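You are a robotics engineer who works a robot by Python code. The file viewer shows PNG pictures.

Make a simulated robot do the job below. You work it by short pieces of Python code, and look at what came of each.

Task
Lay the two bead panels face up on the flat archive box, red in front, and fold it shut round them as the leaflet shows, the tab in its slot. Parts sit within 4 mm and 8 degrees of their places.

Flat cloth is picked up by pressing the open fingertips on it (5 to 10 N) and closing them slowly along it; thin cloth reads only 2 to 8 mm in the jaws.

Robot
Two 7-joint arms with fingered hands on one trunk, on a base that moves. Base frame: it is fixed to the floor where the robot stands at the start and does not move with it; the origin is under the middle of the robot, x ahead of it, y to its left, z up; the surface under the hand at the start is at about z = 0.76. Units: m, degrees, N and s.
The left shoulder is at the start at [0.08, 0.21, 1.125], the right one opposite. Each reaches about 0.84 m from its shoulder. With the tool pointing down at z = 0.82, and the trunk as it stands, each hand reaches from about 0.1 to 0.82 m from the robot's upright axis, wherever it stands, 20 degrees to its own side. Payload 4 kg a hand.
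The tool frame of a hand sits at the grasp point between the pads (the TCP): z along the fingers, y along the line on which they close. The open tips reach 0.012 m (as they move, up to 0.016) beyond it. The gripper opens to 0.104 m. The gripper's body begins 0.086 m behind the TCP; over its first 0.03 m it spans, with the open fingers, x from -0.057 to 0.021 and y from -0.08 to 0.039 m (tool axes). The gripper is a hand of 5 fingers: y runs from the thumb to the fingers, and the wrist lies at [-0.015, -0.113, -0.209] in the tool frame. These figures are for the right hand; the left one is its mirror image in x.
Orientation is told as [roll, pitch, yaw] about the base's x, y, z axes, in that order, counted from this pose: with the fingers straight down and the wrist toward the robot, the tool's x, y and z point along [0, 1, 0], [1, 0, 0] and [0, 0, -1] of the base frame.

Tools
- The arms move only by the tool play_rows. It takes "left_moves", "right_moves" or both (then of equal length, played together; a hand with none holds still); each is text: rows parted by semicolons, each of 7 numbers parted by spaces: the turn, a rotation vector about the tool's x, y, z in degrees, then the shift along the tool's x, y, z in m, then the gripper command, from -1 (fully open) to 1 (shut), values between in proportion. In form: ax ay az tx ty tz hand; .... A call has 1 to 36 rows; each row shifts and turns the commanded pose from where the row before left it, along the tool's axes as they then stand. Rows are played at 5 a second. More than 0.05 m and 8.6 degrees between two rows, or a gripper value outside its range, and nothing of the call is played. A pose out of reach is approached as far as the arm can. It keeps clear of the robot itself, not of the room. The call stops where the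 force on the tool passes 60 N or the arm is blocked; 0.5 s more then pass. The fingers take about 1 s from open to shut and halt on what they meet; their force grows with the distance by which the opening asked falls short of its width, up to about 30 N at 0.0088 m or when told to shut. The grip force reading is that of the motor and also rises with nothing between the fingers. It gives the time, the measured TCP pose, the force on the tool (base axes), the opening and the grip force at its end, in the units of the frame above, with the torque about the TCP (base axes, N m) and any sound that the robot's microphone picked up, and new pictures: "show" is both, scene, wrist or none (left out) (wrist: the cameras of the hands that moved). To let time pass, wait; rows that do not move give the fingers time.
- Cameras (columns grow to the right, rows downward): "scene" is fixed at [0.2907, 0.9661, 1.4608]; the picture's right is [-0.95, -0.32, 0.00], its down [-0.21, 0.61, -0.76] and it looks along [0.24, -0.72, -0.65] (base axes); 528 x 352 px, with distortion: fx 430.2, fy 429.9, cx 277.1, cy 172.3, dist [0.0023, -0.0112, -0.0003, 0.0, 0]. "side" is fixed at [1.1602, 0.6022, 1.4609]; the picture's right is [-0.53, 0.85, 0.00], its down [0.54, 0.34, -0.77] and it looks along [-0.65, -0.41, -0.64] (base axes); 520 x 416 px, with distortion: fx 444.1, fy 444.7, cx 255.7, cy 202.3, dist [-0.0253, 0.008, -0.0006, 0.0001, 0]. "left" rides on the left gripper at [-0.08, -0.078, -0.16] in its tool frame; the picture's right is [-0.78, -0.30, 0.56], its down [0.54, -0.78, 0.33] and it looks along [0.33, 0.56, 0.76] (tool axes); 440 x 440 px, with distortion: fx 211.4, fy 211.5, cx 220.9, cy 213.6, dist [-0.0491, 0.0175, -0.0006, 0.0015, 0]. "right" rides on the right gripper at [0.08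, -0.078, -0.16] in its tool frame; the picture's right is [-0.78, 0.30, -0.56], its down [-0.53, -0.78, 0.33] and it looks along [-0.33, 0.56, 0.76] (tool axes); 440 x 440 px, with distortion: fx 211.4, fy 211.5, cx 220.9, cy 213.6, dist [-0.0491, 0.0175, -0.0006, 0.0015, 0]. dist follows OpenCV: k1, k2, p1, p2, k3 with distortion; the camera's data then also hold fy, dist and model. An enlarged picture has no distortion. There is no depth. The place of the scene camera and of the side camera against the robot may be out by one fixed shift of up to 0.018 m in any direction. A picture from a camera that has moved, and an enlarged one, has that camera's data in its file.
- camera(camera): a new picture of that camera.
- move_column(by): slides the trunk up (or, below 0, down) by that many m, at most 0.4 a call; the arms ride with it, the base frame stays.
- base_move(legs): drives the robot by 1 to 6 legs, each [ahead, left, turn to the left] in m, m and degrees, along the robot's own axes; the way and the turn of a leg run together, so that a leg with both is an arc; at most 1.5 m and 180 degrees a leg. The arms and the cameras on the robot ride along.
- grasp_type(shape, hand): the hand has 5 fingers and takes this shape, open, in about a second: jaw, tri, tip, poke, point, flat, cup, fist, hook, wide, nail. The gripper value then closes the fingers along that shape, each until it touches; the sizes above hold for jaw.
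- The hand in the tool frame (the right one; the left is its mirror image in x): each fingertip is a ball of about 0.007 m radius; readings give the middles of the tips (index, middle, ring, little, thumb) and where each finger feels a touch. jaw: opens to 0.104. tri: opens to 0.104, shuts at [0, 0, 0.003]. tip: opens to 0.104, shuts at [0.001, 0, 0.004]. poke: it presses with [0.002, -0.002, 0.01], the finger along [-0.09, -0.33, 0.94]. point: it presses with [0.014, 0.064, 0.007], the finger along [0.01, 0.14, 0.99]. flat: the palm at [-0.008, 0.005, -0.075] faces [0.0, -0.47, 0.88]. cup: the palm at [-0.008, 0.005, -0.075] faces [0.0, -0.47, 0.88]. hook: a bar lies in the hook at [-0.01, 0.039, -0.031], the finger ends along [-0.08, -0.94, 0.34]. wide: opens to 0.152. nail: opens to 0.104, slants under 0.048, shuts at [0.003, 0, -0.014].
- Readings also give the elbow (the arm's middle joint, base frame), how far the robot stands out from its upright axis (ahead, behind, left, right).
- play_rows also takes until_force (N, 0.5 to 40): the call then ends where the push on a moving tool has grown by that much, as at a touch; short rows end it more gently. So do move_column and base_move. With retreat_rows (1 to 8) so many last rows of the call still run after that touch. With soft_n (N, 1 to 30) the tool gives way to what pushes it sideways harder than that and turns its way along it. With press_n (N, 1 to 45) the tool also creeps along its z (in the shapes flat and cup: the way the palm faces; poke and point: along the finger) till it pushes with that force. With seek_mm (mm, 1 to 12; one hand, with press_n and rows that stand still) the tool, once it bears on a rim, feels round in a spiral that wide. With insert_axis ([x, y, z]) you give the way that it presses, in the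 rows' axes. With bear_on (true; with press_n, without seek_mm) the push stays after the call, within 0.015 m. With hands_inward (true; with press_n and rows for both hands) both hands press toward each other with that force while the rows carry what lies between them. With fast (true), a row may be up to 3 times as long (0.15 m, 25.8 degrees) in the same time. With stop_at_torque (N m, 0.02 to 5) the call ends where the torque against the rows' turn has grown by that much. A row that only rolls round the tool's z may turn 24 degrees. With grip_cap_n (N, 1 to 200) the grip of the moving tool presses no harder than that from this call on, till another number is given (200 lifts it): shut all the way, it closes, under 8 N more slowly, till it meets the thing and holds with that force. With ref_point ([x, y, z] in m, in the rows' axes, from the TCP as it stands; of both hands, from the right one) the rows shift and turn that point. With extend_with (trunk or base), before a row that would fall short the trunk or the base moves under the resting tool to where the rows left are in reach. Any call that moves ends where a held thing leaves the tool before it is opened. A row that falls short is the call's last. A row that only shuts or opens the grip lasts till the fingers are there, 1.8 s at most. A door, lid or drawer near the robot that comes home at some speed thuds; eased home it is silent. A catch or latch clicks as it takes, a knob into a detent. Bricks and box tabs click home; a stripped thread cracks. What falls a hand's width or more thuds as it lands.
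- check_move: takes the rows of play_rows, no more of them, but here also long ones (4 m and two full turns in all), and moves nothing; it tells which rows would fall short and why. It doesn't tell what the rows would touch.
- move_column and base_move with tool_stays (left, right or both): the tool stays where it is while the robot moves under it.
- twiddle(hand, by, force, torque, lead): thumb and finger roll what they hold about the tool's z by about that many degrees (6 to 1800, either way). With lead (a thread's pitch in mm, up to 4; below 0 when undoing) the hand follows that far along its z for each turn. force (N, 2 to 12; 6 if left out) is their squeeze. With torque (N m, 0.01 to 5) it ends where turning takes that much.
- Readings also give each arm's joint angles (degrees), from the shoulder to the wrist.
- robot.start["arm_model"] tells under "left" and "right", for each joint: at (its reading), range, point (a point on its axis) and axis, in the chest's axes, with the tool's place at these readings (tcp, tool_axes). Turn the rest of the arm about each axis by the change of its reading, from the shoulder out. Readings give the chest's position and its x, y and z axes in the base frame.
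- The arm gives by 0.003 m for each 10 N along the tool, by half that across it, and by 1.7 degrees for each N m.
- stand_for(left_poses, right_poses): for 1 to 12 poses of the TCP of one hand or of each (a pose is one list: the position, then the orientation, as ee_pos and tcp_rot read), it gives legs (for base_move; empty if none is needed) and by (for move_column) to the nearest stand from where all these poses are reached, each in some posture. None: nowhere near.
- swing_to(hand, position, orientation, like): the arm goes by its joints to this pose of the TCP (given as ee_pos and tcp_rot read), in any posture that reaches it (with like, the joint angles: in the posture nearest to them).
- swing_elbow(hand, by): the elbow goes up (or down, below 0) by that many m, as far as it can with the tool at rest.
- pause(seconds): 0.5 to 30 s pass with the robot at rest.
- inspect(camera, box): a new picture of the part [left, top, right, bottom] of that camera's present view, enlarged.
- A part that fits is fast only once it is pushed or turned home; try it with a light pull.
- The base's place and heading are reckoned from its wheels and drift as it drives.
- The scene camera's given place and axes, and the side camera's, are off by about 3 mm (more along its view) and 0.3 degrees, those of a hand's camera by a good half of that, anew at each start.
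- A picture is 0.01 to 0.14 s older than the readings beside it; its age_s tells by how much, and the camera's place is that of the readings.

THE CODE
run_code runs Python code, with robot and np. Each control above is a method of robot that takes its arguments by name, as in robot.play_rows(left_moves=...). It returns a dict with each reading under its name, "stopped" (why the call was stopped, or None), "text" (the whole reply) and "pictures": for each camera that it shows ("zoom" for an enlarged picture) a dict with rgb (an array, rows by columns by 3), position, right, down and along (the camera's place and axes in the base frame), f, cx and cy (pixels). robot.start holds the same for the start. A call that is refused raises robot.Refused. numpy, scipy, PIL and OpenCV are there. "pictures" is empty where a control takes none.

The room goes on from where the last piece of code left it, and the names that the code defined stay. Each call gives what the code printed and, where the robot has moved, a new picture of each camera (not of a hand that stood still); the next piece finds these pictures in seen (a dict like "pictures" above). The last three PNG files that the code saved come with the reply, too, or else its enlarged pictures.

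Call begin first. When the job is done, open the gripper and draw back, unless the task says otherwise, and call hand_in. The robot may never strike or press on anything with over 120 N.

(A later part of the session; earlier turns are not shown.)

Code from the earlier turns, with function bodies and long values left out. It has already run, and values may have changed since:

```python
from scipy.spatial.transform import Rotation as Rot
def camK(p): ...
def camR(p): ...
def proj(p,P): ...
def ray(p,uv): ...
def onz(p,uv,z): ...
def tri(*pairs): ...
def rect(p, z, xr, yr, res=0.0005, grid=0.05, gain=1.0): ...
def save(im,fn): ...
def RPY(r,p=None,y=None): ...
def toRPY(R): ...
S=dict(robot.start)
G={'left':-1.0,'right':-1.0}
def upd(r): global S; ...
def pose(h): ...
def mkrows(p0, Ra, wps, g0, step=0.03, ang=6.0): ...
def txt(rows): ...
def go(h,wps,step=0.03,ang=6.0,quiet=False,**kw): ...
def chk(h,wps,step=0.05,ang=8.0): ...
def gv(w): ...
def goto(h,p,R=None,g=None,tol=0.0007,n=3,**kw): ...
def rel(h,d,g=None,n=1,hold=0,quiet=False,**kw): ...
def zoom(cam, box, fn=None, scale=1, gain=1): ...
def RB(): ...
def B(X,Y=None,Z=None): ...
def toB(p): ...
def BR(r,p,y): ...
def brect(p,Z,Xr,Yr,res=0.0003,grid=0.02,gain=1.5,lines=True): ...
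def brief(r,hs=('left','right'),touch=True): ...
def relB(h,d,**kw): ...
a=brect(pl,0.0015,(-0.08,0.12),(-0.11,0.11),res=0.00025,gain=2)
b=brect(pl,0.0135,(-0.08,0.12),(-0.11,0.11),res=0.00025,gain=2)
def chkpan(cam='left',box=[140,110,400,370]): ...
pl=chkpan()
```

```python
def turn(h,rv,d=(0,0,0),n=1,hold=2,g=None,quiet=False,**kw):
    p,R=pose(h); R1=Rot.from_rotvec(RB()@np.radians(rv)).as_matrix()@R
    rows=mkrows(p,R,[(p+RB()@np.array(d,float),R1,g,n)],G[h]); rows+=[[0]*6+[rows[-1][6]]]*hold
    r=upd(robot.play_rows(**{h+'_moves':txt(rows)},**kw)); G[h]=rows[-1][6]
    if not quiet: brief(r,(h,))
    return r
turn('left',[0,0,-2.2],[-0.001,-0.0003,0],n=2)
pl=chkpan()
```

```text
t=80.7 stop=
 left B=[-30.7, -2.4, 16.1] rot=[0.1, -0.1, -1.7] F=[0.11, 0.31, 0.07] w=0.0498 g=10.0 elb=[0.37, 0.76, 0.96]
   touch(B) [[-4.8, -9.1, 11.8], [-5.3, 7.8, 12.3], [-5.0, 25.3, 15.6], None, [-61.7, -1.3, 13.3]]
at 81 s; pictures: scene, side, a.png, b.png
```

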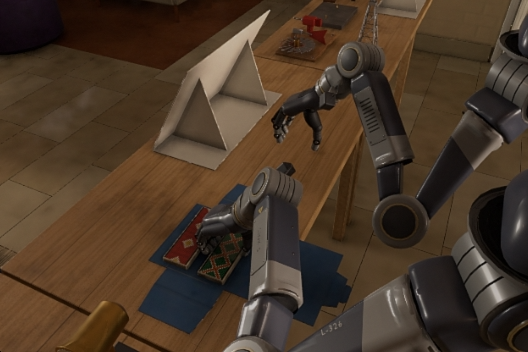

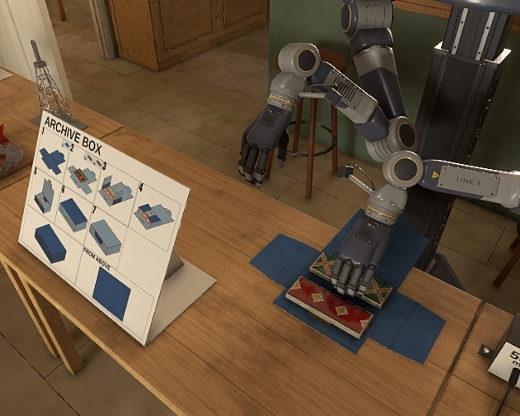

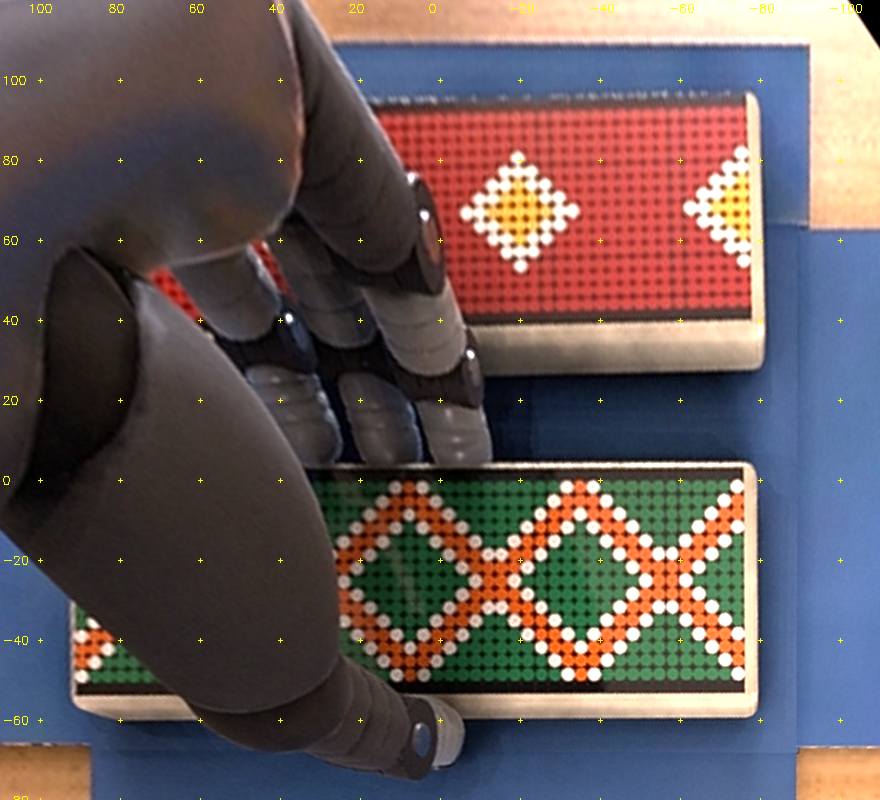

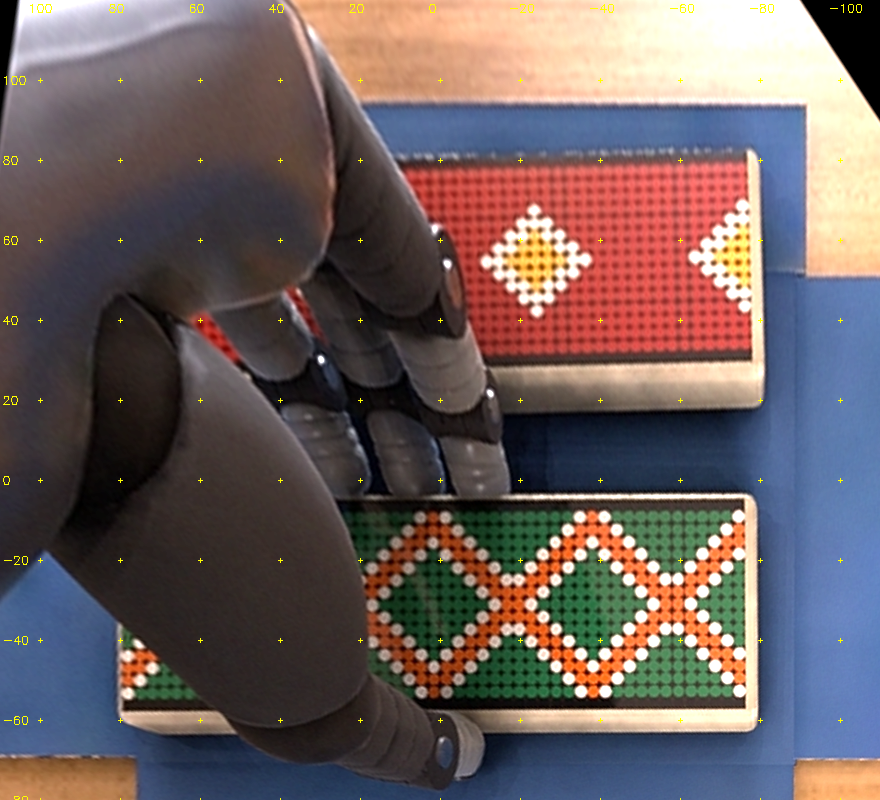

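```python
relB('left',[0,-0.0013,0],n=1,hold=3)
relB('left',[0,0,0],g=gv(0.060),hold=3)
relB('left',[0,0,0.035],n=4,quiet=True)
Rp=BR(0,12,0)
def tipsB(h):
    p,R=pose(h); return np.array([toB(p+R@np.array(t)) for t in S[h+'_fingertips']])*1000
def tcp_for(Pw,R,tip): return np.array(Pw)-R@np.array(tip)
mid=np.array([0.011,0.047,0.0035])
go('left',[(tcp_for(B(0.102,-0.001,0.04),Rp,mid),Rp,gv(0.08))])
goto('left',tcp_for(B(0.100,-0.001,0.0125),Rp,mid),Rp,gv(0.08),n=1,tol=0.001,step=0.006)
print(tipsB('left').round(1))
```

```text
t=81.6 stop=
 left B=[-31.7, -5.0, 16.6] rot=[0.1, 0.0, -1.8] F=[0.15, 0.2, -0.05] w=0.0498 g=10.0 elb=[0.37, 0.76, 0.96]
   touch(B) [[-5.5, -11.6, 12.2], [-5.9, 5.5, 13.2], [-6.5, 22.3, 14.9], None, [-63.0, -3.1, 12.9]]
t=83.2 stop=
 left B=[-31.6, -5.0, 16.6] rot=[0.1, 0.0, -1.8] F=[-0.16, -0.09, -0.32] w=0.0607 g=0.0 elb=[0.38, 0.76, 0.95]
t=85.5 stop=
 left B=[58.1, -16.1, 52.0] rot=[-0.2, 12.5, -0.0] F=[-0.17, -0.32, 0.3] w=0.0803 g=0.0 elb=[0.42, 0.69, 1.01]
t=87.3 stop=
 left B=[55.9, -12.3, 25.2] rot=[0.2, 11.8, 0.1] F=[-0.03, 0.3, -0.7] w=0.0803 g=0.1 elb=[0.42, 0.7, 1.0]
[[100.2 -17.9  11.6]
 [100.8  -1.3  12.2]
 [102.6  14.7  15.9]
 [106.2  30.8  29.9]
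 [  9.2 -12.3  32.6]]
at 87 s; pictures: scene, left, side
```

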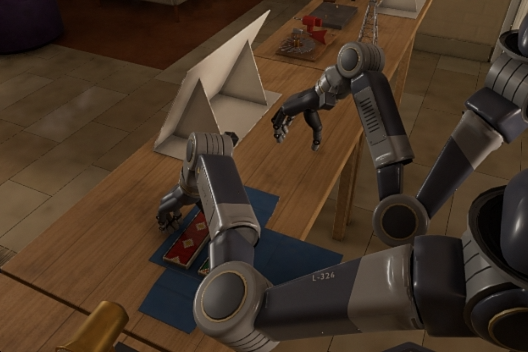

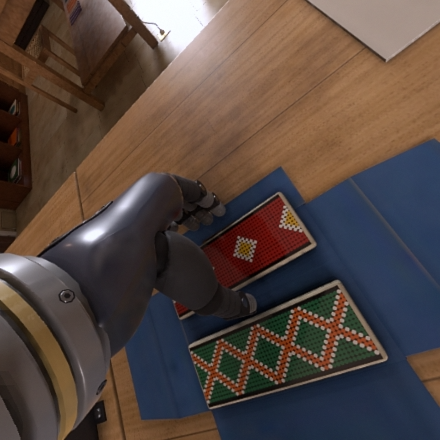

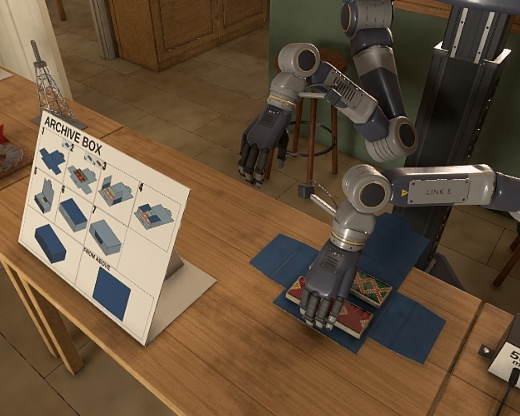

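```python
relB('left',[0,0.007,-0.0005],n=2,hold=1,quiet=True)
relB('left',[-0.028,0,0],n=14,hold=2)
print(tipsB('left').round(1))
pl=chkpan(box=[140,140,430,430])
```

```text
t=91.2 stop=
 left B=[29.2, -4.6, 27.9] rot=[0.1, 11.8, 0.1] F=[0.27, -0.08, -0.09] w=0.0804 g=0.0 elb=[0.41, 0.72, 0.99]
[[ 73.6 -10.2  14.3]
 [ 74.1   6.4  14.9]
 [ 76.   22.3  18.6]
 [ 79.5  38.5  32.5]
 [-17.4  -4.6  35.3]]
at 91 s; pictures: scene, left, side, a.png, b.png
```

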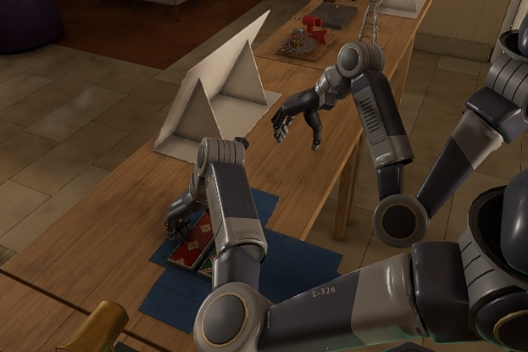

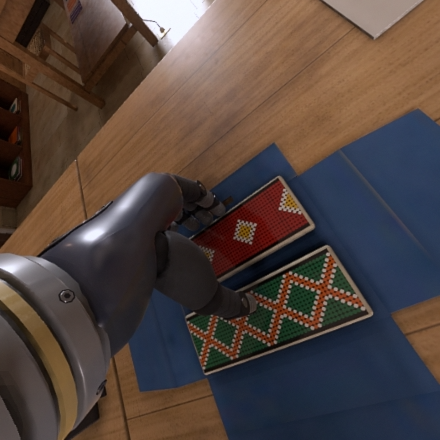

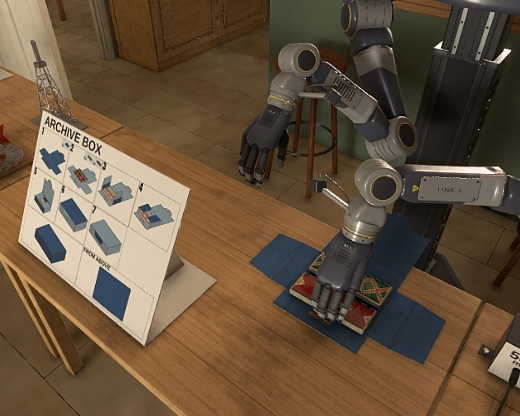

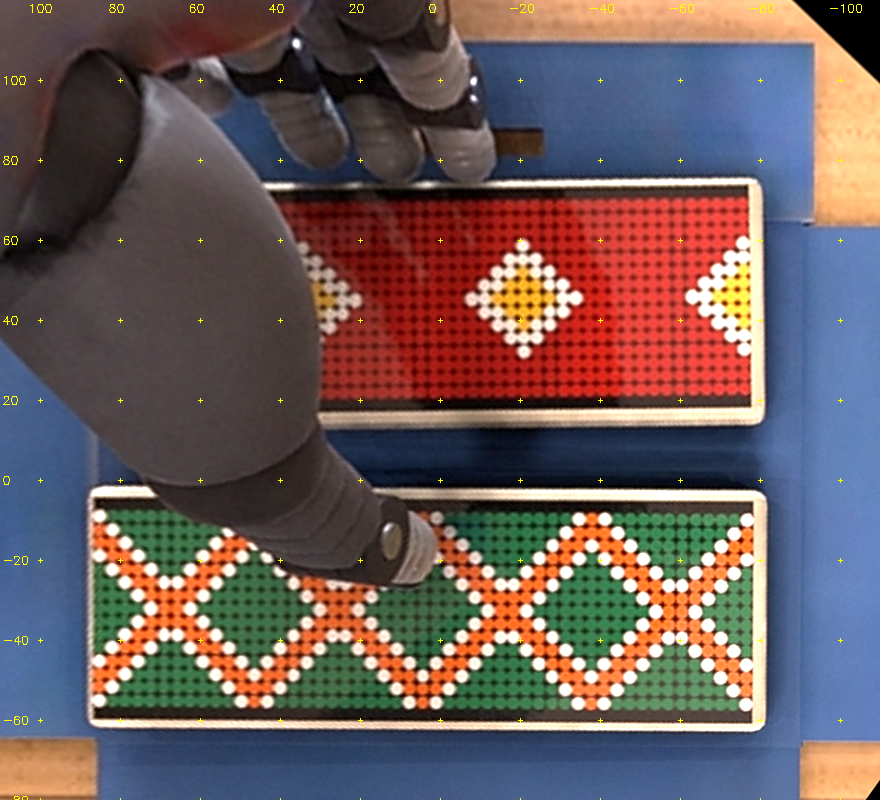

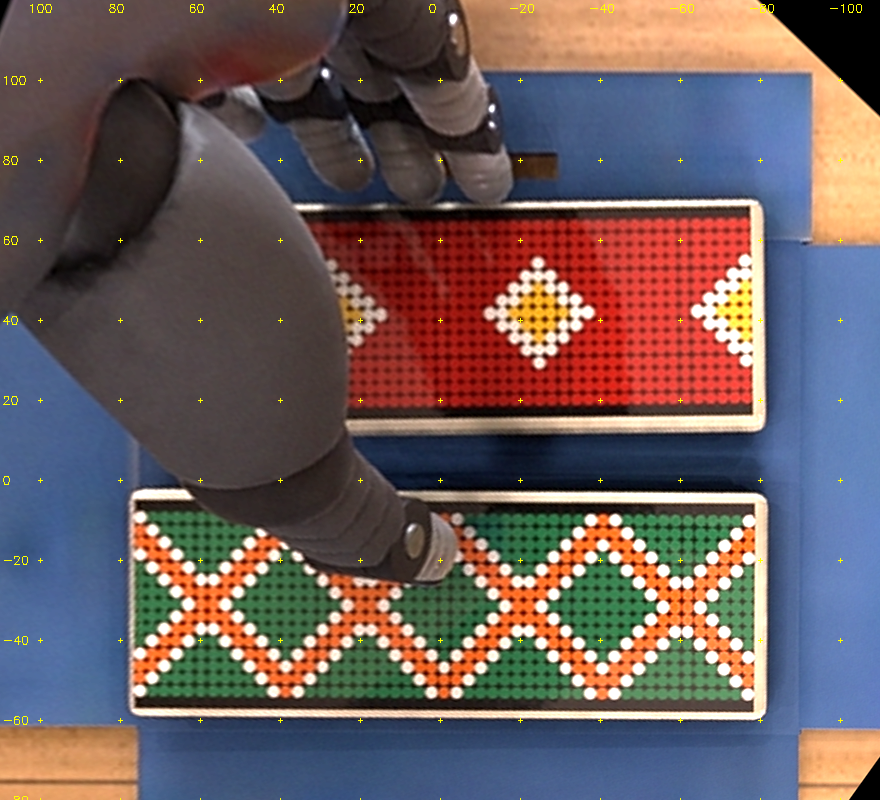

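```python
relB('left',[-0.0115,0,-0.001],n=8,hold=3)
print(tipsB('left').round(1))
pl=chkpan(box=[140,140,430,430])
```

```text
t=93.5 stop=
 left B=[17.4, -4.8, 27.3] rot=[0.1, 11.8, 0.1] F=[0.01, 0.11, -0.38] w=0.0805 g=0.2 elb=[0.41, 0.72, 0.99]
[[ 61.8 -10.5  13.7]
 [ 62.3   6.1  14.3]
 [ 64.2  22.1  18. ]
 [ 67.7  38.3  31.9]
 [-29.3  -4.9  34.7]]
at 94 s; pictures: scene, left, side, a.png, b.png
```

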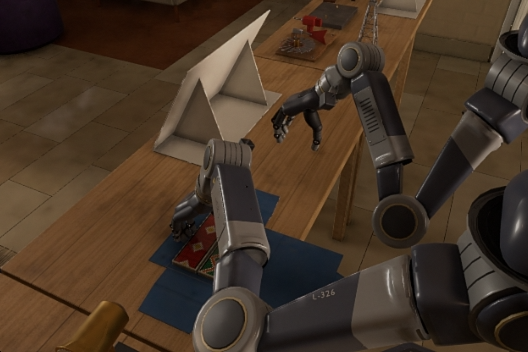

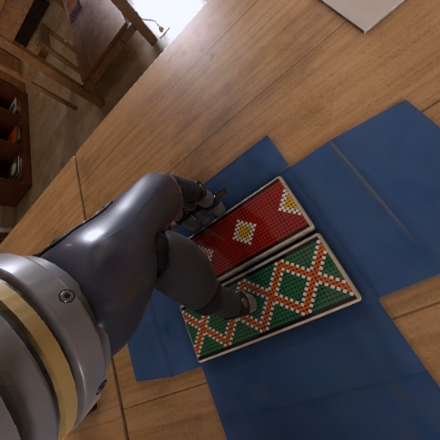

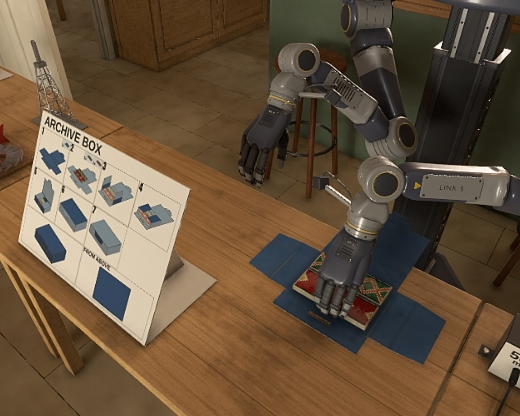

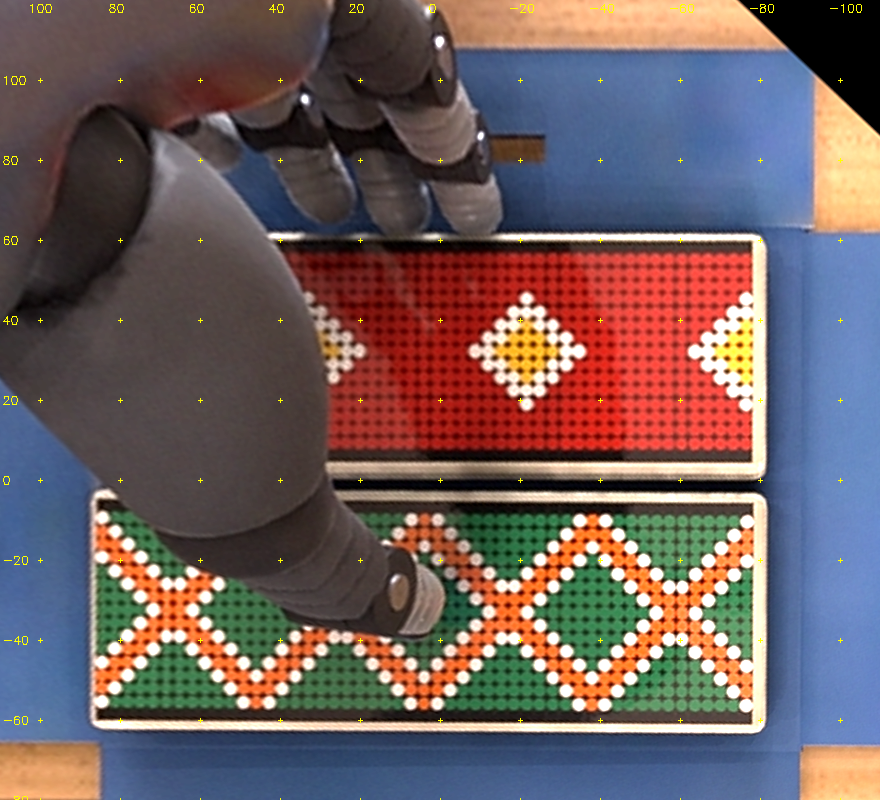

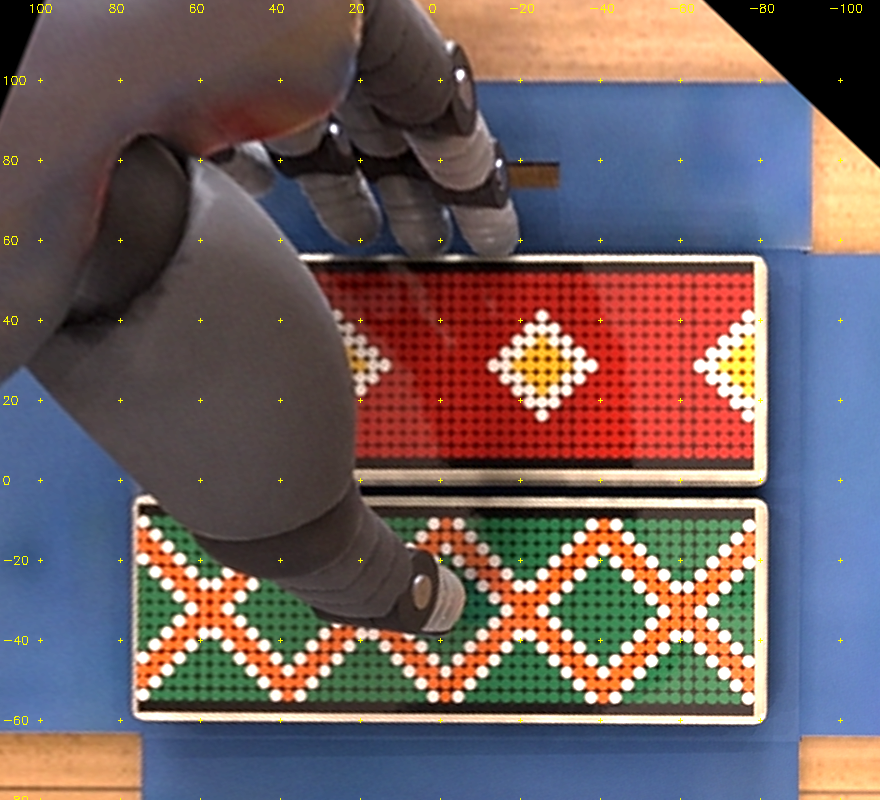

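```python
relB('left',[0.006,0,0.004],n=2,quiet=True); relB('left',[0,0,0.05],n=3,quiet=True)
go('left',[(B(-0.06,0.13,0.14),BR(0,0,0),None)])
r=upd(robot.grasp_type(shape='nail',hand='right')); G['right']=-1
print(S['right_fingertips'])
for wd in (0.07,0.048,0.035,0.02,0.0):
    rel('right',[0,0,0],g=gv(wd),hold=2,quiet=True); print(wd,S['right_width'],S['right_fingertips'])
rel('right',[0,0,0],g=gv(0.035),hold=2,quiet=True)
pR,RR=pose('right'); sd=robot.camera(camera='side')['pictures']['side']
u=proj(sd,pR+[0,0,0.03]); zoom('side',[u[0]-43,u[1]-35,u[0]+43,u[1]+35],'a.png',2,1.5)
sc=robot.camera(camera='scene')['pictures']['scene']; u=proj(sc,pR+[0,0,0.03]); zoom('scene',[u[0]-44,u[1]-30,u[0]+44,u[1]+30],'b.png',2,2)
zoom('right',[170,180,300,310],'c.png',2,1.5)
```

```text
t=97.0 stop=
 left B=[-57.8, 133.7, 140.0] rot=[-0.4, -0.2, -0.0] F=[-1.2, 0.88, 0.3] w=0.0805 g=0.0 elb=[0.33, 0.86, 0.99]
[[0.0009, 0.0582, 0.002], [-0.0087, -0.0042, -0.042], [-0.026, -0.007, -0.0508], [-0.0362, -0.009, -0.0577], [0.0009, -0.0594, 0.0008]]
0.07 0.071 [[0.0004, 0.0424, 0.0026], [-0.0092, -0.0043, -0.047], [-0.0249, -0.0082, -0.0548], [-0.0366, -0.0081, -0.0621], [0.0, -0.0427, 0.0022]]
0.048 0.0466 [[0.0019, 0.0318, -0.0143], [-0.0094, -0.0037, -0.0484], [-0.0244, -0.0069, -0.0561], [-0.0366, -0.0081, -0.0621], [0.0009, -0.0323, -0.0144]]
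0.035 0.0359 [[0.0024, 0.0247, -0.014], [-0.0093, -0.0042, -0.0464], [-0.0244, -0.0068, -0.055], [-0.0365, -0.0092, -0.0604], [0.0005, -0.0256, -0.0155]]
0.02 0.0196 [[0.0037, 0.0167, -0.0122], [-0.0093, -0.0042, -0.0464], [-0.0244, -0.0068, -0.055], [-0.0358, -0.0079, -0.062], [0.0033, -0.0174, -0.0152]]
0.0 0.0 [[0.004, 0.0028, -0.0147], [-0.0088, -0.0046, -0.0501], [-0.0253, -0.0069, -0.0586], [-0.0365, -0.0077, -0.0639], [0.002, -0.0071, -0.015]]
at 107 s; pictures: scene, right, left, side, a.png, b.png, c.png
```

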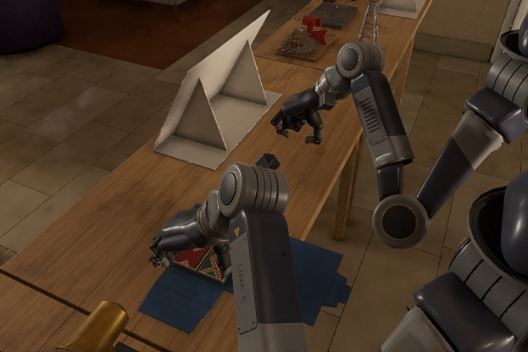

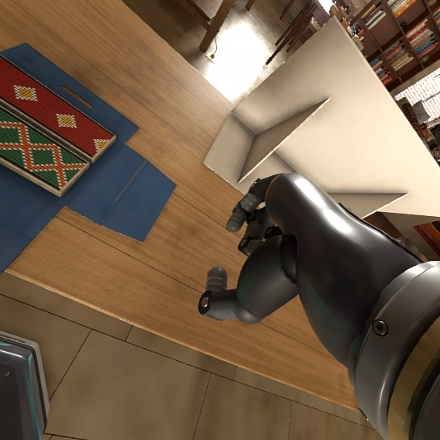

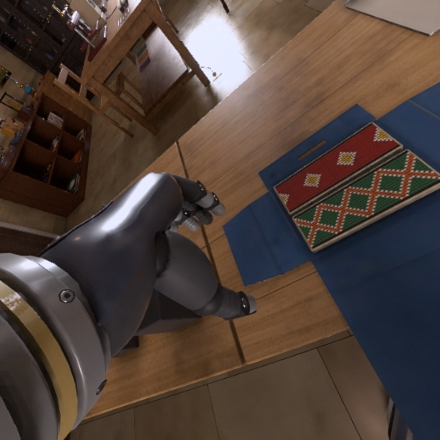

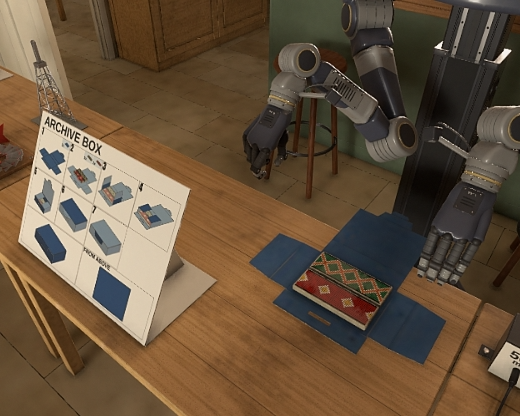

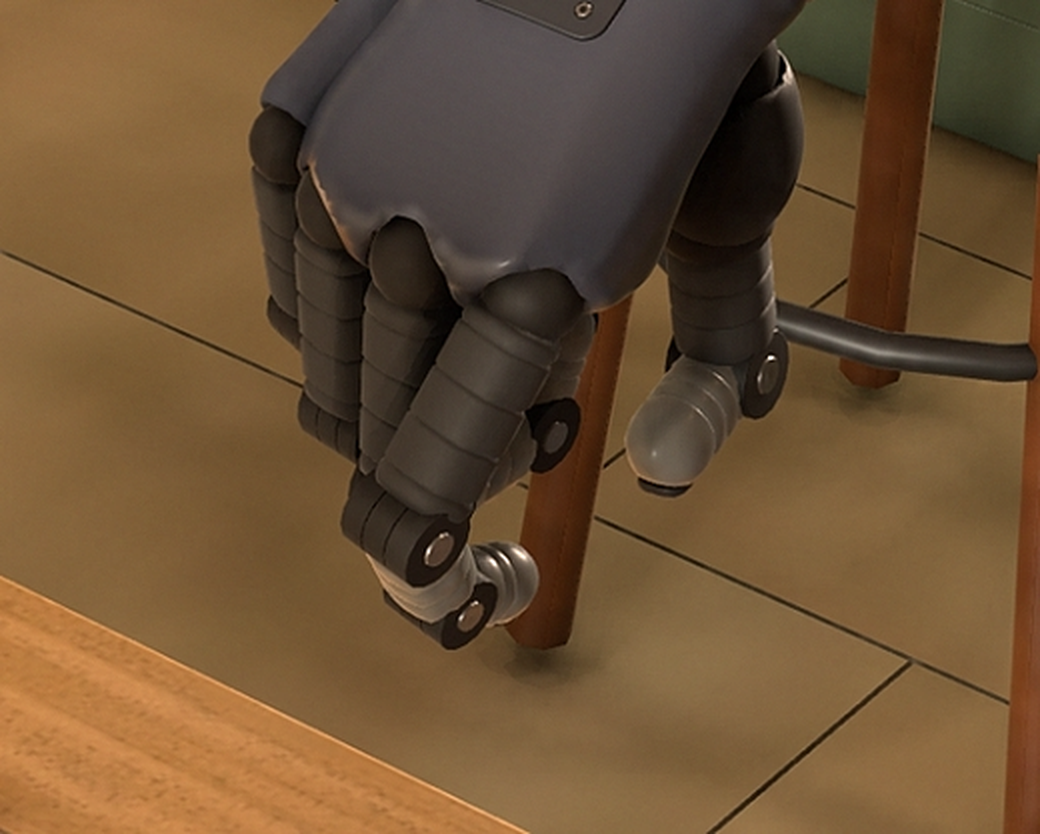

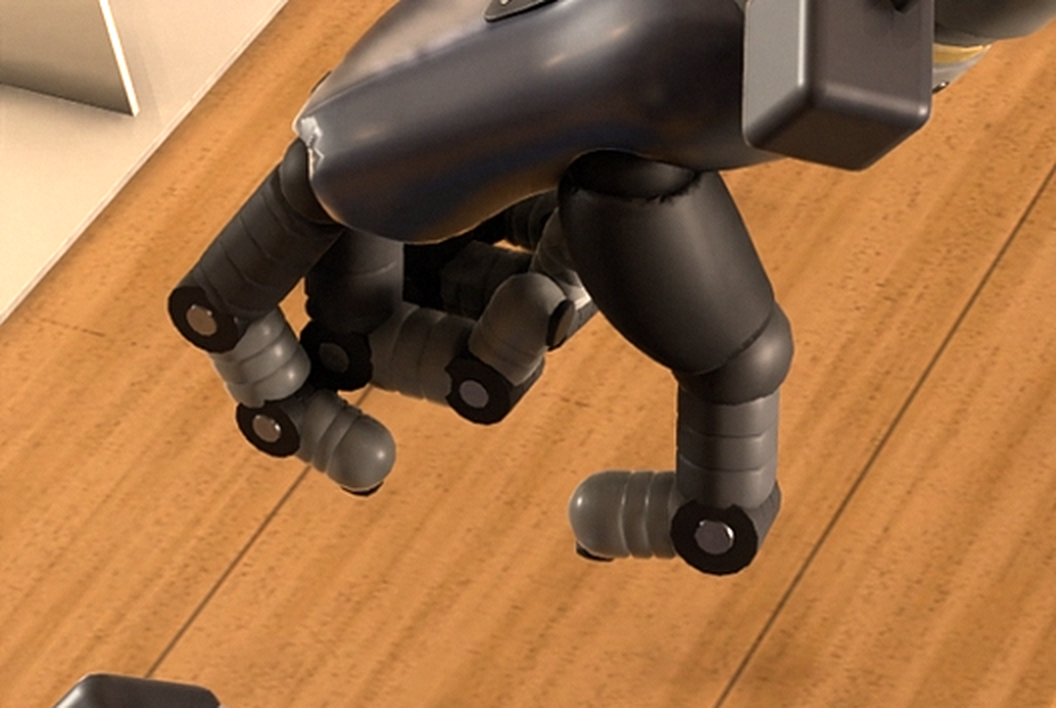

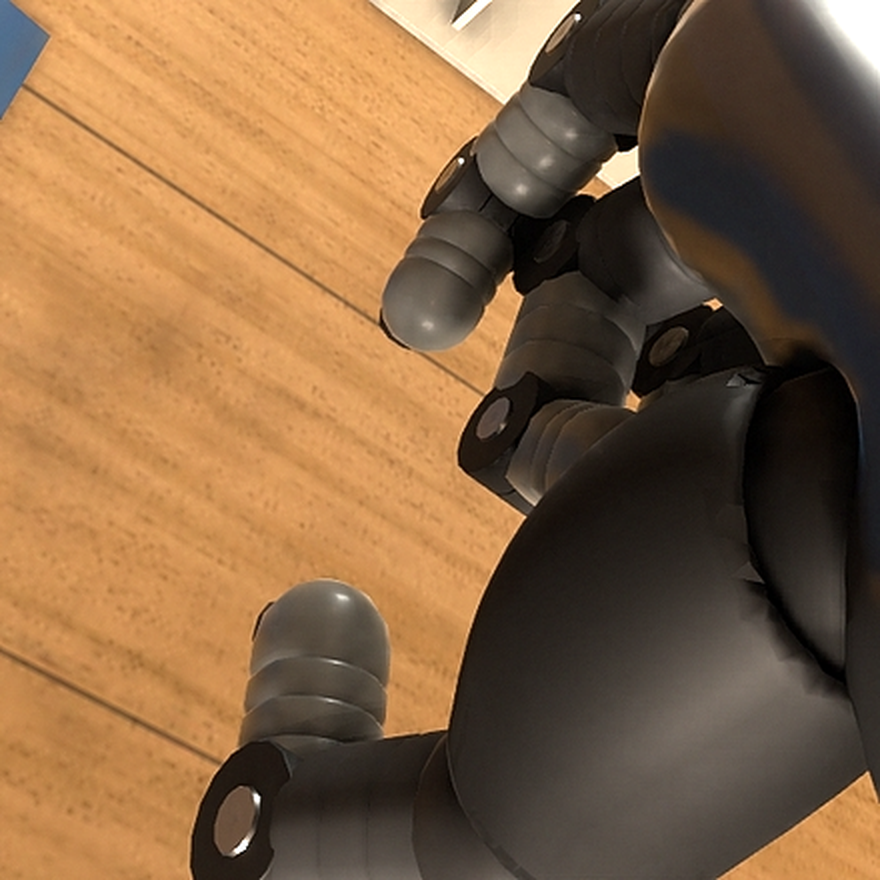

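```python
def look(cam,P,fn,half=43,gain=1.5,scale=2):
    c=robot.camera(camera=cam)['pictures'][cam]; H,W=c['rgb'].shape[:2]
    u=proj(c,P); hw=half; hh=half*H/W
    x0=np.clip(u[0]-hw,0,W-2*hw); y0=np.clip(u[1]-hh,0,H-2*hh)
    return zoom(cam,[x0,y0,x0+2*hw,y0+2*hh],fn,scale,gain)
r=upd(robot.grasp_type(shape='poke',hand='right')); G['right']=-1
print(S['right_fingertips'],S['right_width'])
pR,RR=pose('right')
look('side',pR+[0,0,0.03],'a.png'); look('scene',pR+[0,0,0.03],'b.png',gain=2)
rel('right',[0,0,0],g=1,hold=2,quiet=True); print(S['right_fingertips'],S['right_width'])
look('scene',pR+[0,0,0.03],'c.png',gain=2)
rel('right',[0,0,0],g=-1,hold=2,quiet=True)
```

```text
[[0.0025, 0.0046, 0.0048], [-0.0085, -0.0028, -0.0407], [-0.0238, -0.0072, -0.0509], [-0.0381, -0.0089, -0.057], [0.0108, 0.0013, -0.0385]] 0.0001
[[0.0026, 0.0005, 0.0032], [-0.0087, -0.0041, -0.0468], [-0.0249, -0.0064, -0.0562], [-0.0364, -0.0089, -0.0619], [0.0061, -0.0033, -0.0415]] 0.0001
at 115 s; pictures: scene, right, side, a.png, b.png, c.png
```

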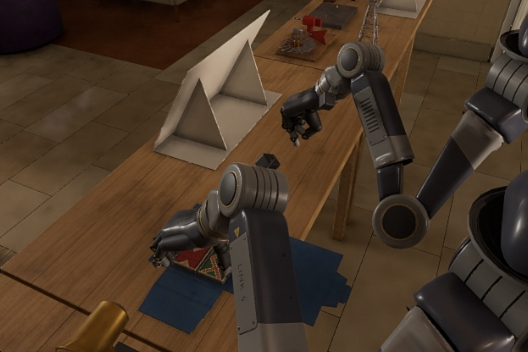

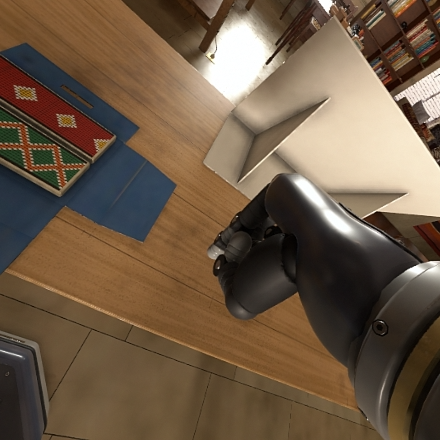

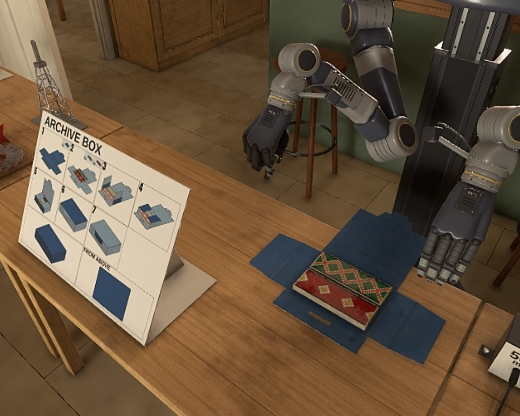

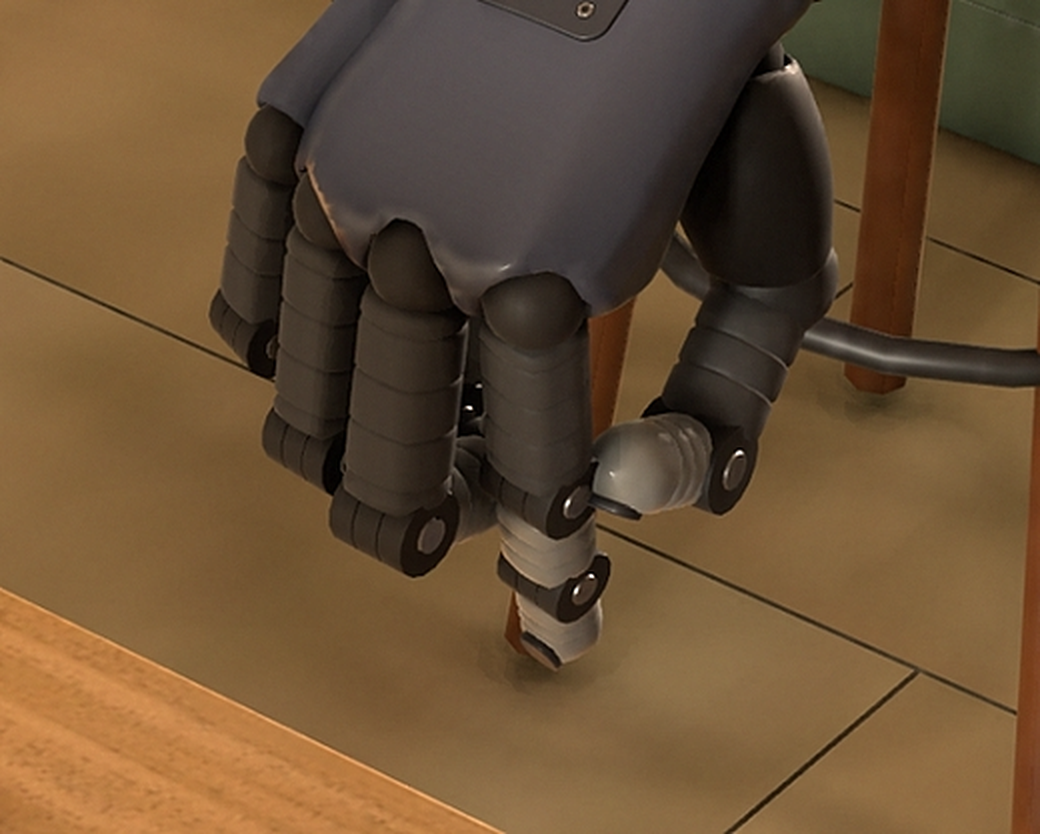

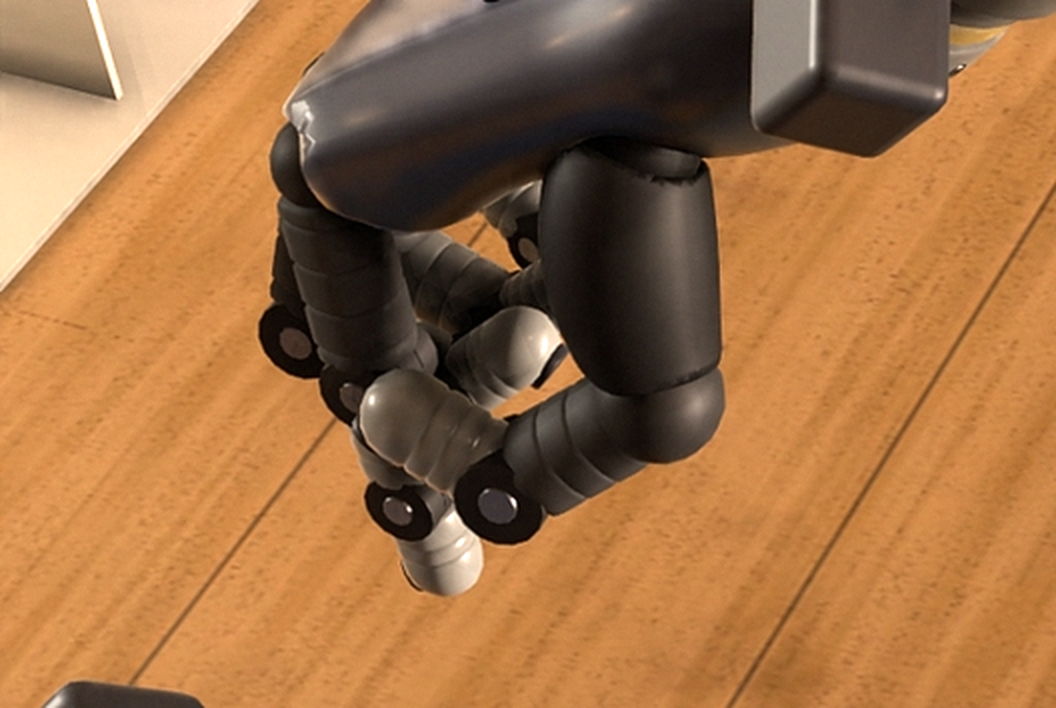

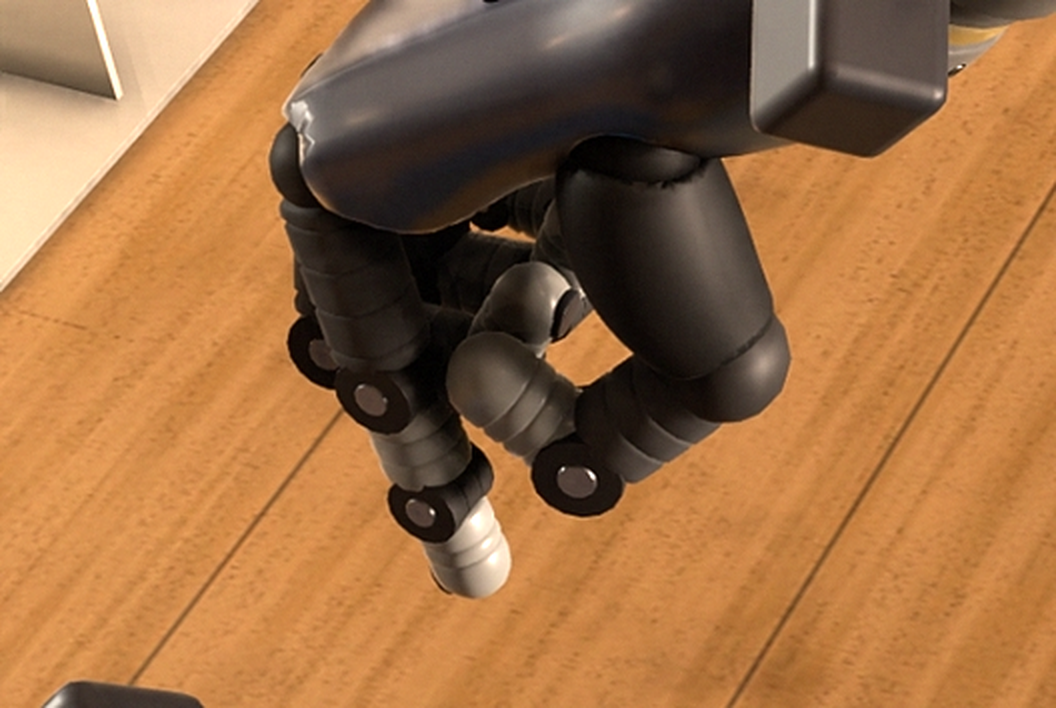

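```python
r=upd(robot.grasp_type(shape='nail',hand='right')); G['right']=-1
rel('right',[0,0,0],g=gv(0.035),hold=2,quiet=True)
def chkL(h,wps):
    p,R=pose(h); rows=mkrows(p,R,wps,G[h],0.3,60)
    r=robot.check_move(**{h+'_moves':txt(rows)}); print(r['text'].split('\n'+h+' fingertips')[0]); return r
for yaw,pit in((-90,6),(-70,6),(90,-6),(60,-6)):
    print('R',yaw); chkL('right',[(B(0,-0.18,0.08),BR(0,pit,yaw),None),(B(0,-0.18,0.0),None,None)])
for yaw,pit in((90,6),(70,6),(-90,-6),(-50,-6)):
    print('L',yaw); chkL('left',[(B(0,0.18,0.08),BR(0,pit,yaw),None),(B(0,0.18,0.0),None,None)])
print(S['left_joint angles'],S['right_joint angles'])
```

```text
R -90
every row is in reach
R -70
every row is in reach
R 90
every row is in reach
R 60
every row is in reach
L 90
every row is in reach
L 70
every row is in reach
L -90
every row is in reach
L -50
every row is in reach
[50.9, 64.4, -76.9, 114.0, 40.0, -88.8, 51.7] [-48.0, 45.9, 61.9, 117.3, -27.8, -99.4, -34.4]
at 119 s; pictures: scene, right, side
```

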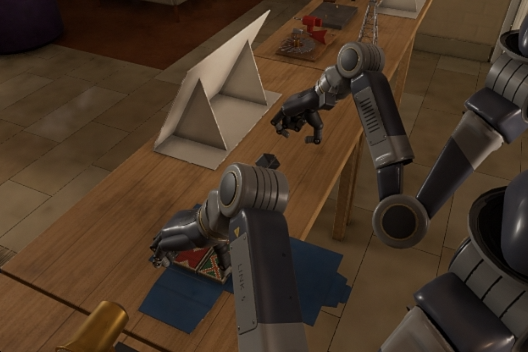

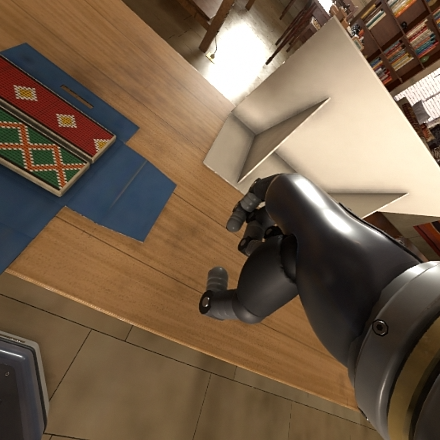

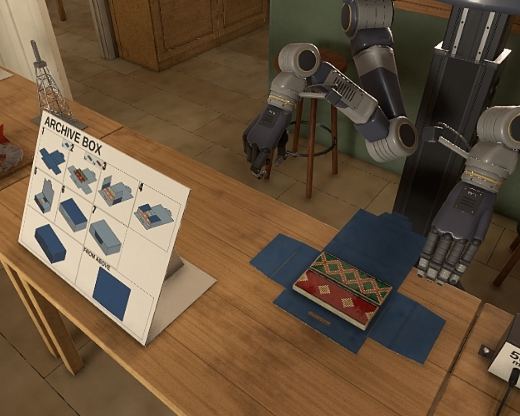

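```python
Rs=BR(0,6,-90)
idx=np.array([0.0024,0.0247,-0.014])
go('right',[(tcp_for(B(-0.04,-0.215,0.12),Rs,idx),Rs,None),(tcp_for(B(-0.015,-0.205,0.035),Rs,idx),Rs,None)])
print(tipsB('right').round(1),S['right_joint angles'])
go('left',[(B(0,0.135,0.06),BR(0,0,0),gv(0.08)),(B(0,0.135,0.025),None,None)])
print(tipsB('left').round(1))
```

```text
t=122.8 stop=
 right B=[-15.0, -183.3, 22.3] rot=[-0.2, 6.1, -90.2] F=[-0.18, -0.22, 0.2] w=0.0348 g=0.0 elb=[0.26, 0.42, 0.95]
[[ -12.9 -208.2   33.4]
 [ -23.5 -184.2   69.3]
 [ -39.7 -182.9   78.9]
 [ -50.8 -182.1   84.7]
 [ -13.7 -159.5   39.9]] [-49.9, 56.5, 62.5, 65.9, -79.0, -93.5, 81.7]
t=124.4 stop=
 left B=[-1.0, 133.2, 22.8] rot=[0.1, 0.3, -0.0] F=[-0.33, 0.27, 0.0] w=0.0805 g=0.0 elb=[0.32, 0.83, 0.95]
[[ 45.2 127.5  18.3]
 [ 45.6 144.1  19. ]
 [ 46.7 160.1  23. ]
 [ 47.4 176.2  37.3]
 [-48.2 133.3  20.7]]
at 124 s; pictures: scene, right, left, side
```

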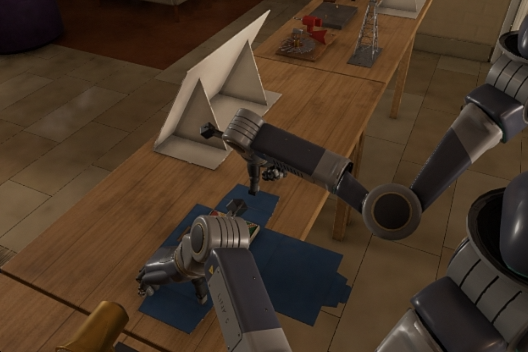

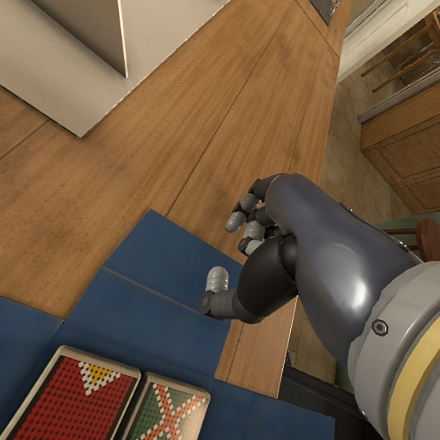

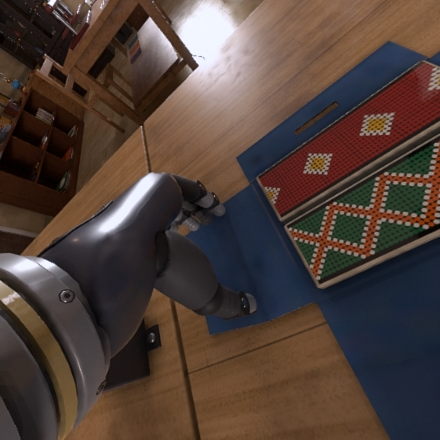

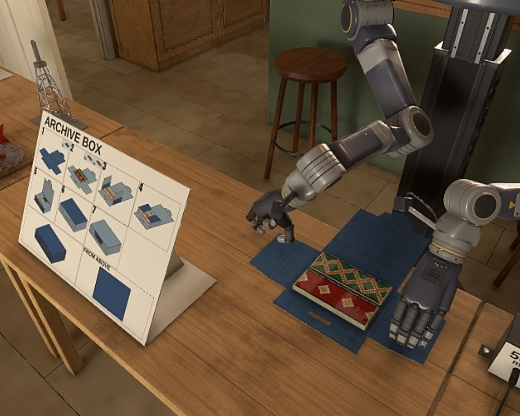

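```python
relB('left',[0,0,-0.010],n=5,until_force=2)
relB('left',[0,0,0],n=1,hold=7,press_n=6,bear_on=True)
relB('right',[0,0.004,-0.018],n=4,quiet=True)
relB('right',[0,0,-0.012],n=12,until_force=1.5)
relB('right',[0,0,0],hold=3)
print(tipsB('right').round(1), S.get('right_touch'),S['right_fingertips'][0])
look('side',B(-0.013,-0.195,0.015),'a.png',half=30,gain=1.6)
zoom('right',[190,200,270,280],'b.png',2,1.5)
```

```text
t=125.9 stop=
 left B=[-2.4, 132.6, 15.5] rot=[0.1, 0.3, -0.0] F=[0.76, -0.52, -0.5] w=0.0805 g=0.0 elb=[0.32, 0.84, 0.95]
t=127.6 stop=
 left B=[-1.1, 132.9, 13.6] rot=[0.1, -0.4, 0.1] F=[-0.33, 0.36, 5.07] w=0.0807 g=0.0 elb=[0.31, 0.83, 0.95]
   touch(B) [None, [47.8, 142.0, 2.1], None, None, None]
  left_still pressing with: 6
t=131.9 stop=stopped in row 12 (right hand): the force on the tool changed by as much as was asked; the commanded pose now 
 right B=[-19.2, -176.6, -3.3] rot=[-0.1, 6.0, -90.0] F=[-0.1, -0.01, 1.8] w=0.0357 g=0.0 elb=[0.25, 0.42, 0.95]
   touch(B) [[-14.2, -201.5, 1.7], None, None, None, None]
  left_still pressing with: 6
  stopped in row 12 (right hand): the force on the tool changed by as much as was asked; the commanded pose now lies on the row's line, as far along as the tool got
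t=132.8 stop=
 right B=[-19.1, -177.0, -3.0] rot=[-0.1, 6.0, -90.0] F=[-0.01, 0.13, 1.68] w=0.0349 g=0.0 elb=[0.26, 0.42, 0.94]
   touch(B) [[-14.4, -198.6, 0.3], None, None, None, None]
  left_still pressing with: 6
[[ -17.4 -203.9    8.5]
 [ -27.7 -177.8   44. ]
 [ -43.9 -176.5   53.6]
 [ -54.9 -175.7   59.3]
 [ -17.8 -153.1   14.6]] [[0.0047, 0.0211, -0.0055], None, None, None, None] [0.0017, 0.0255, -0.0142]
at 133 s; pictures: scene, right, left, side, a.png, b.png
```

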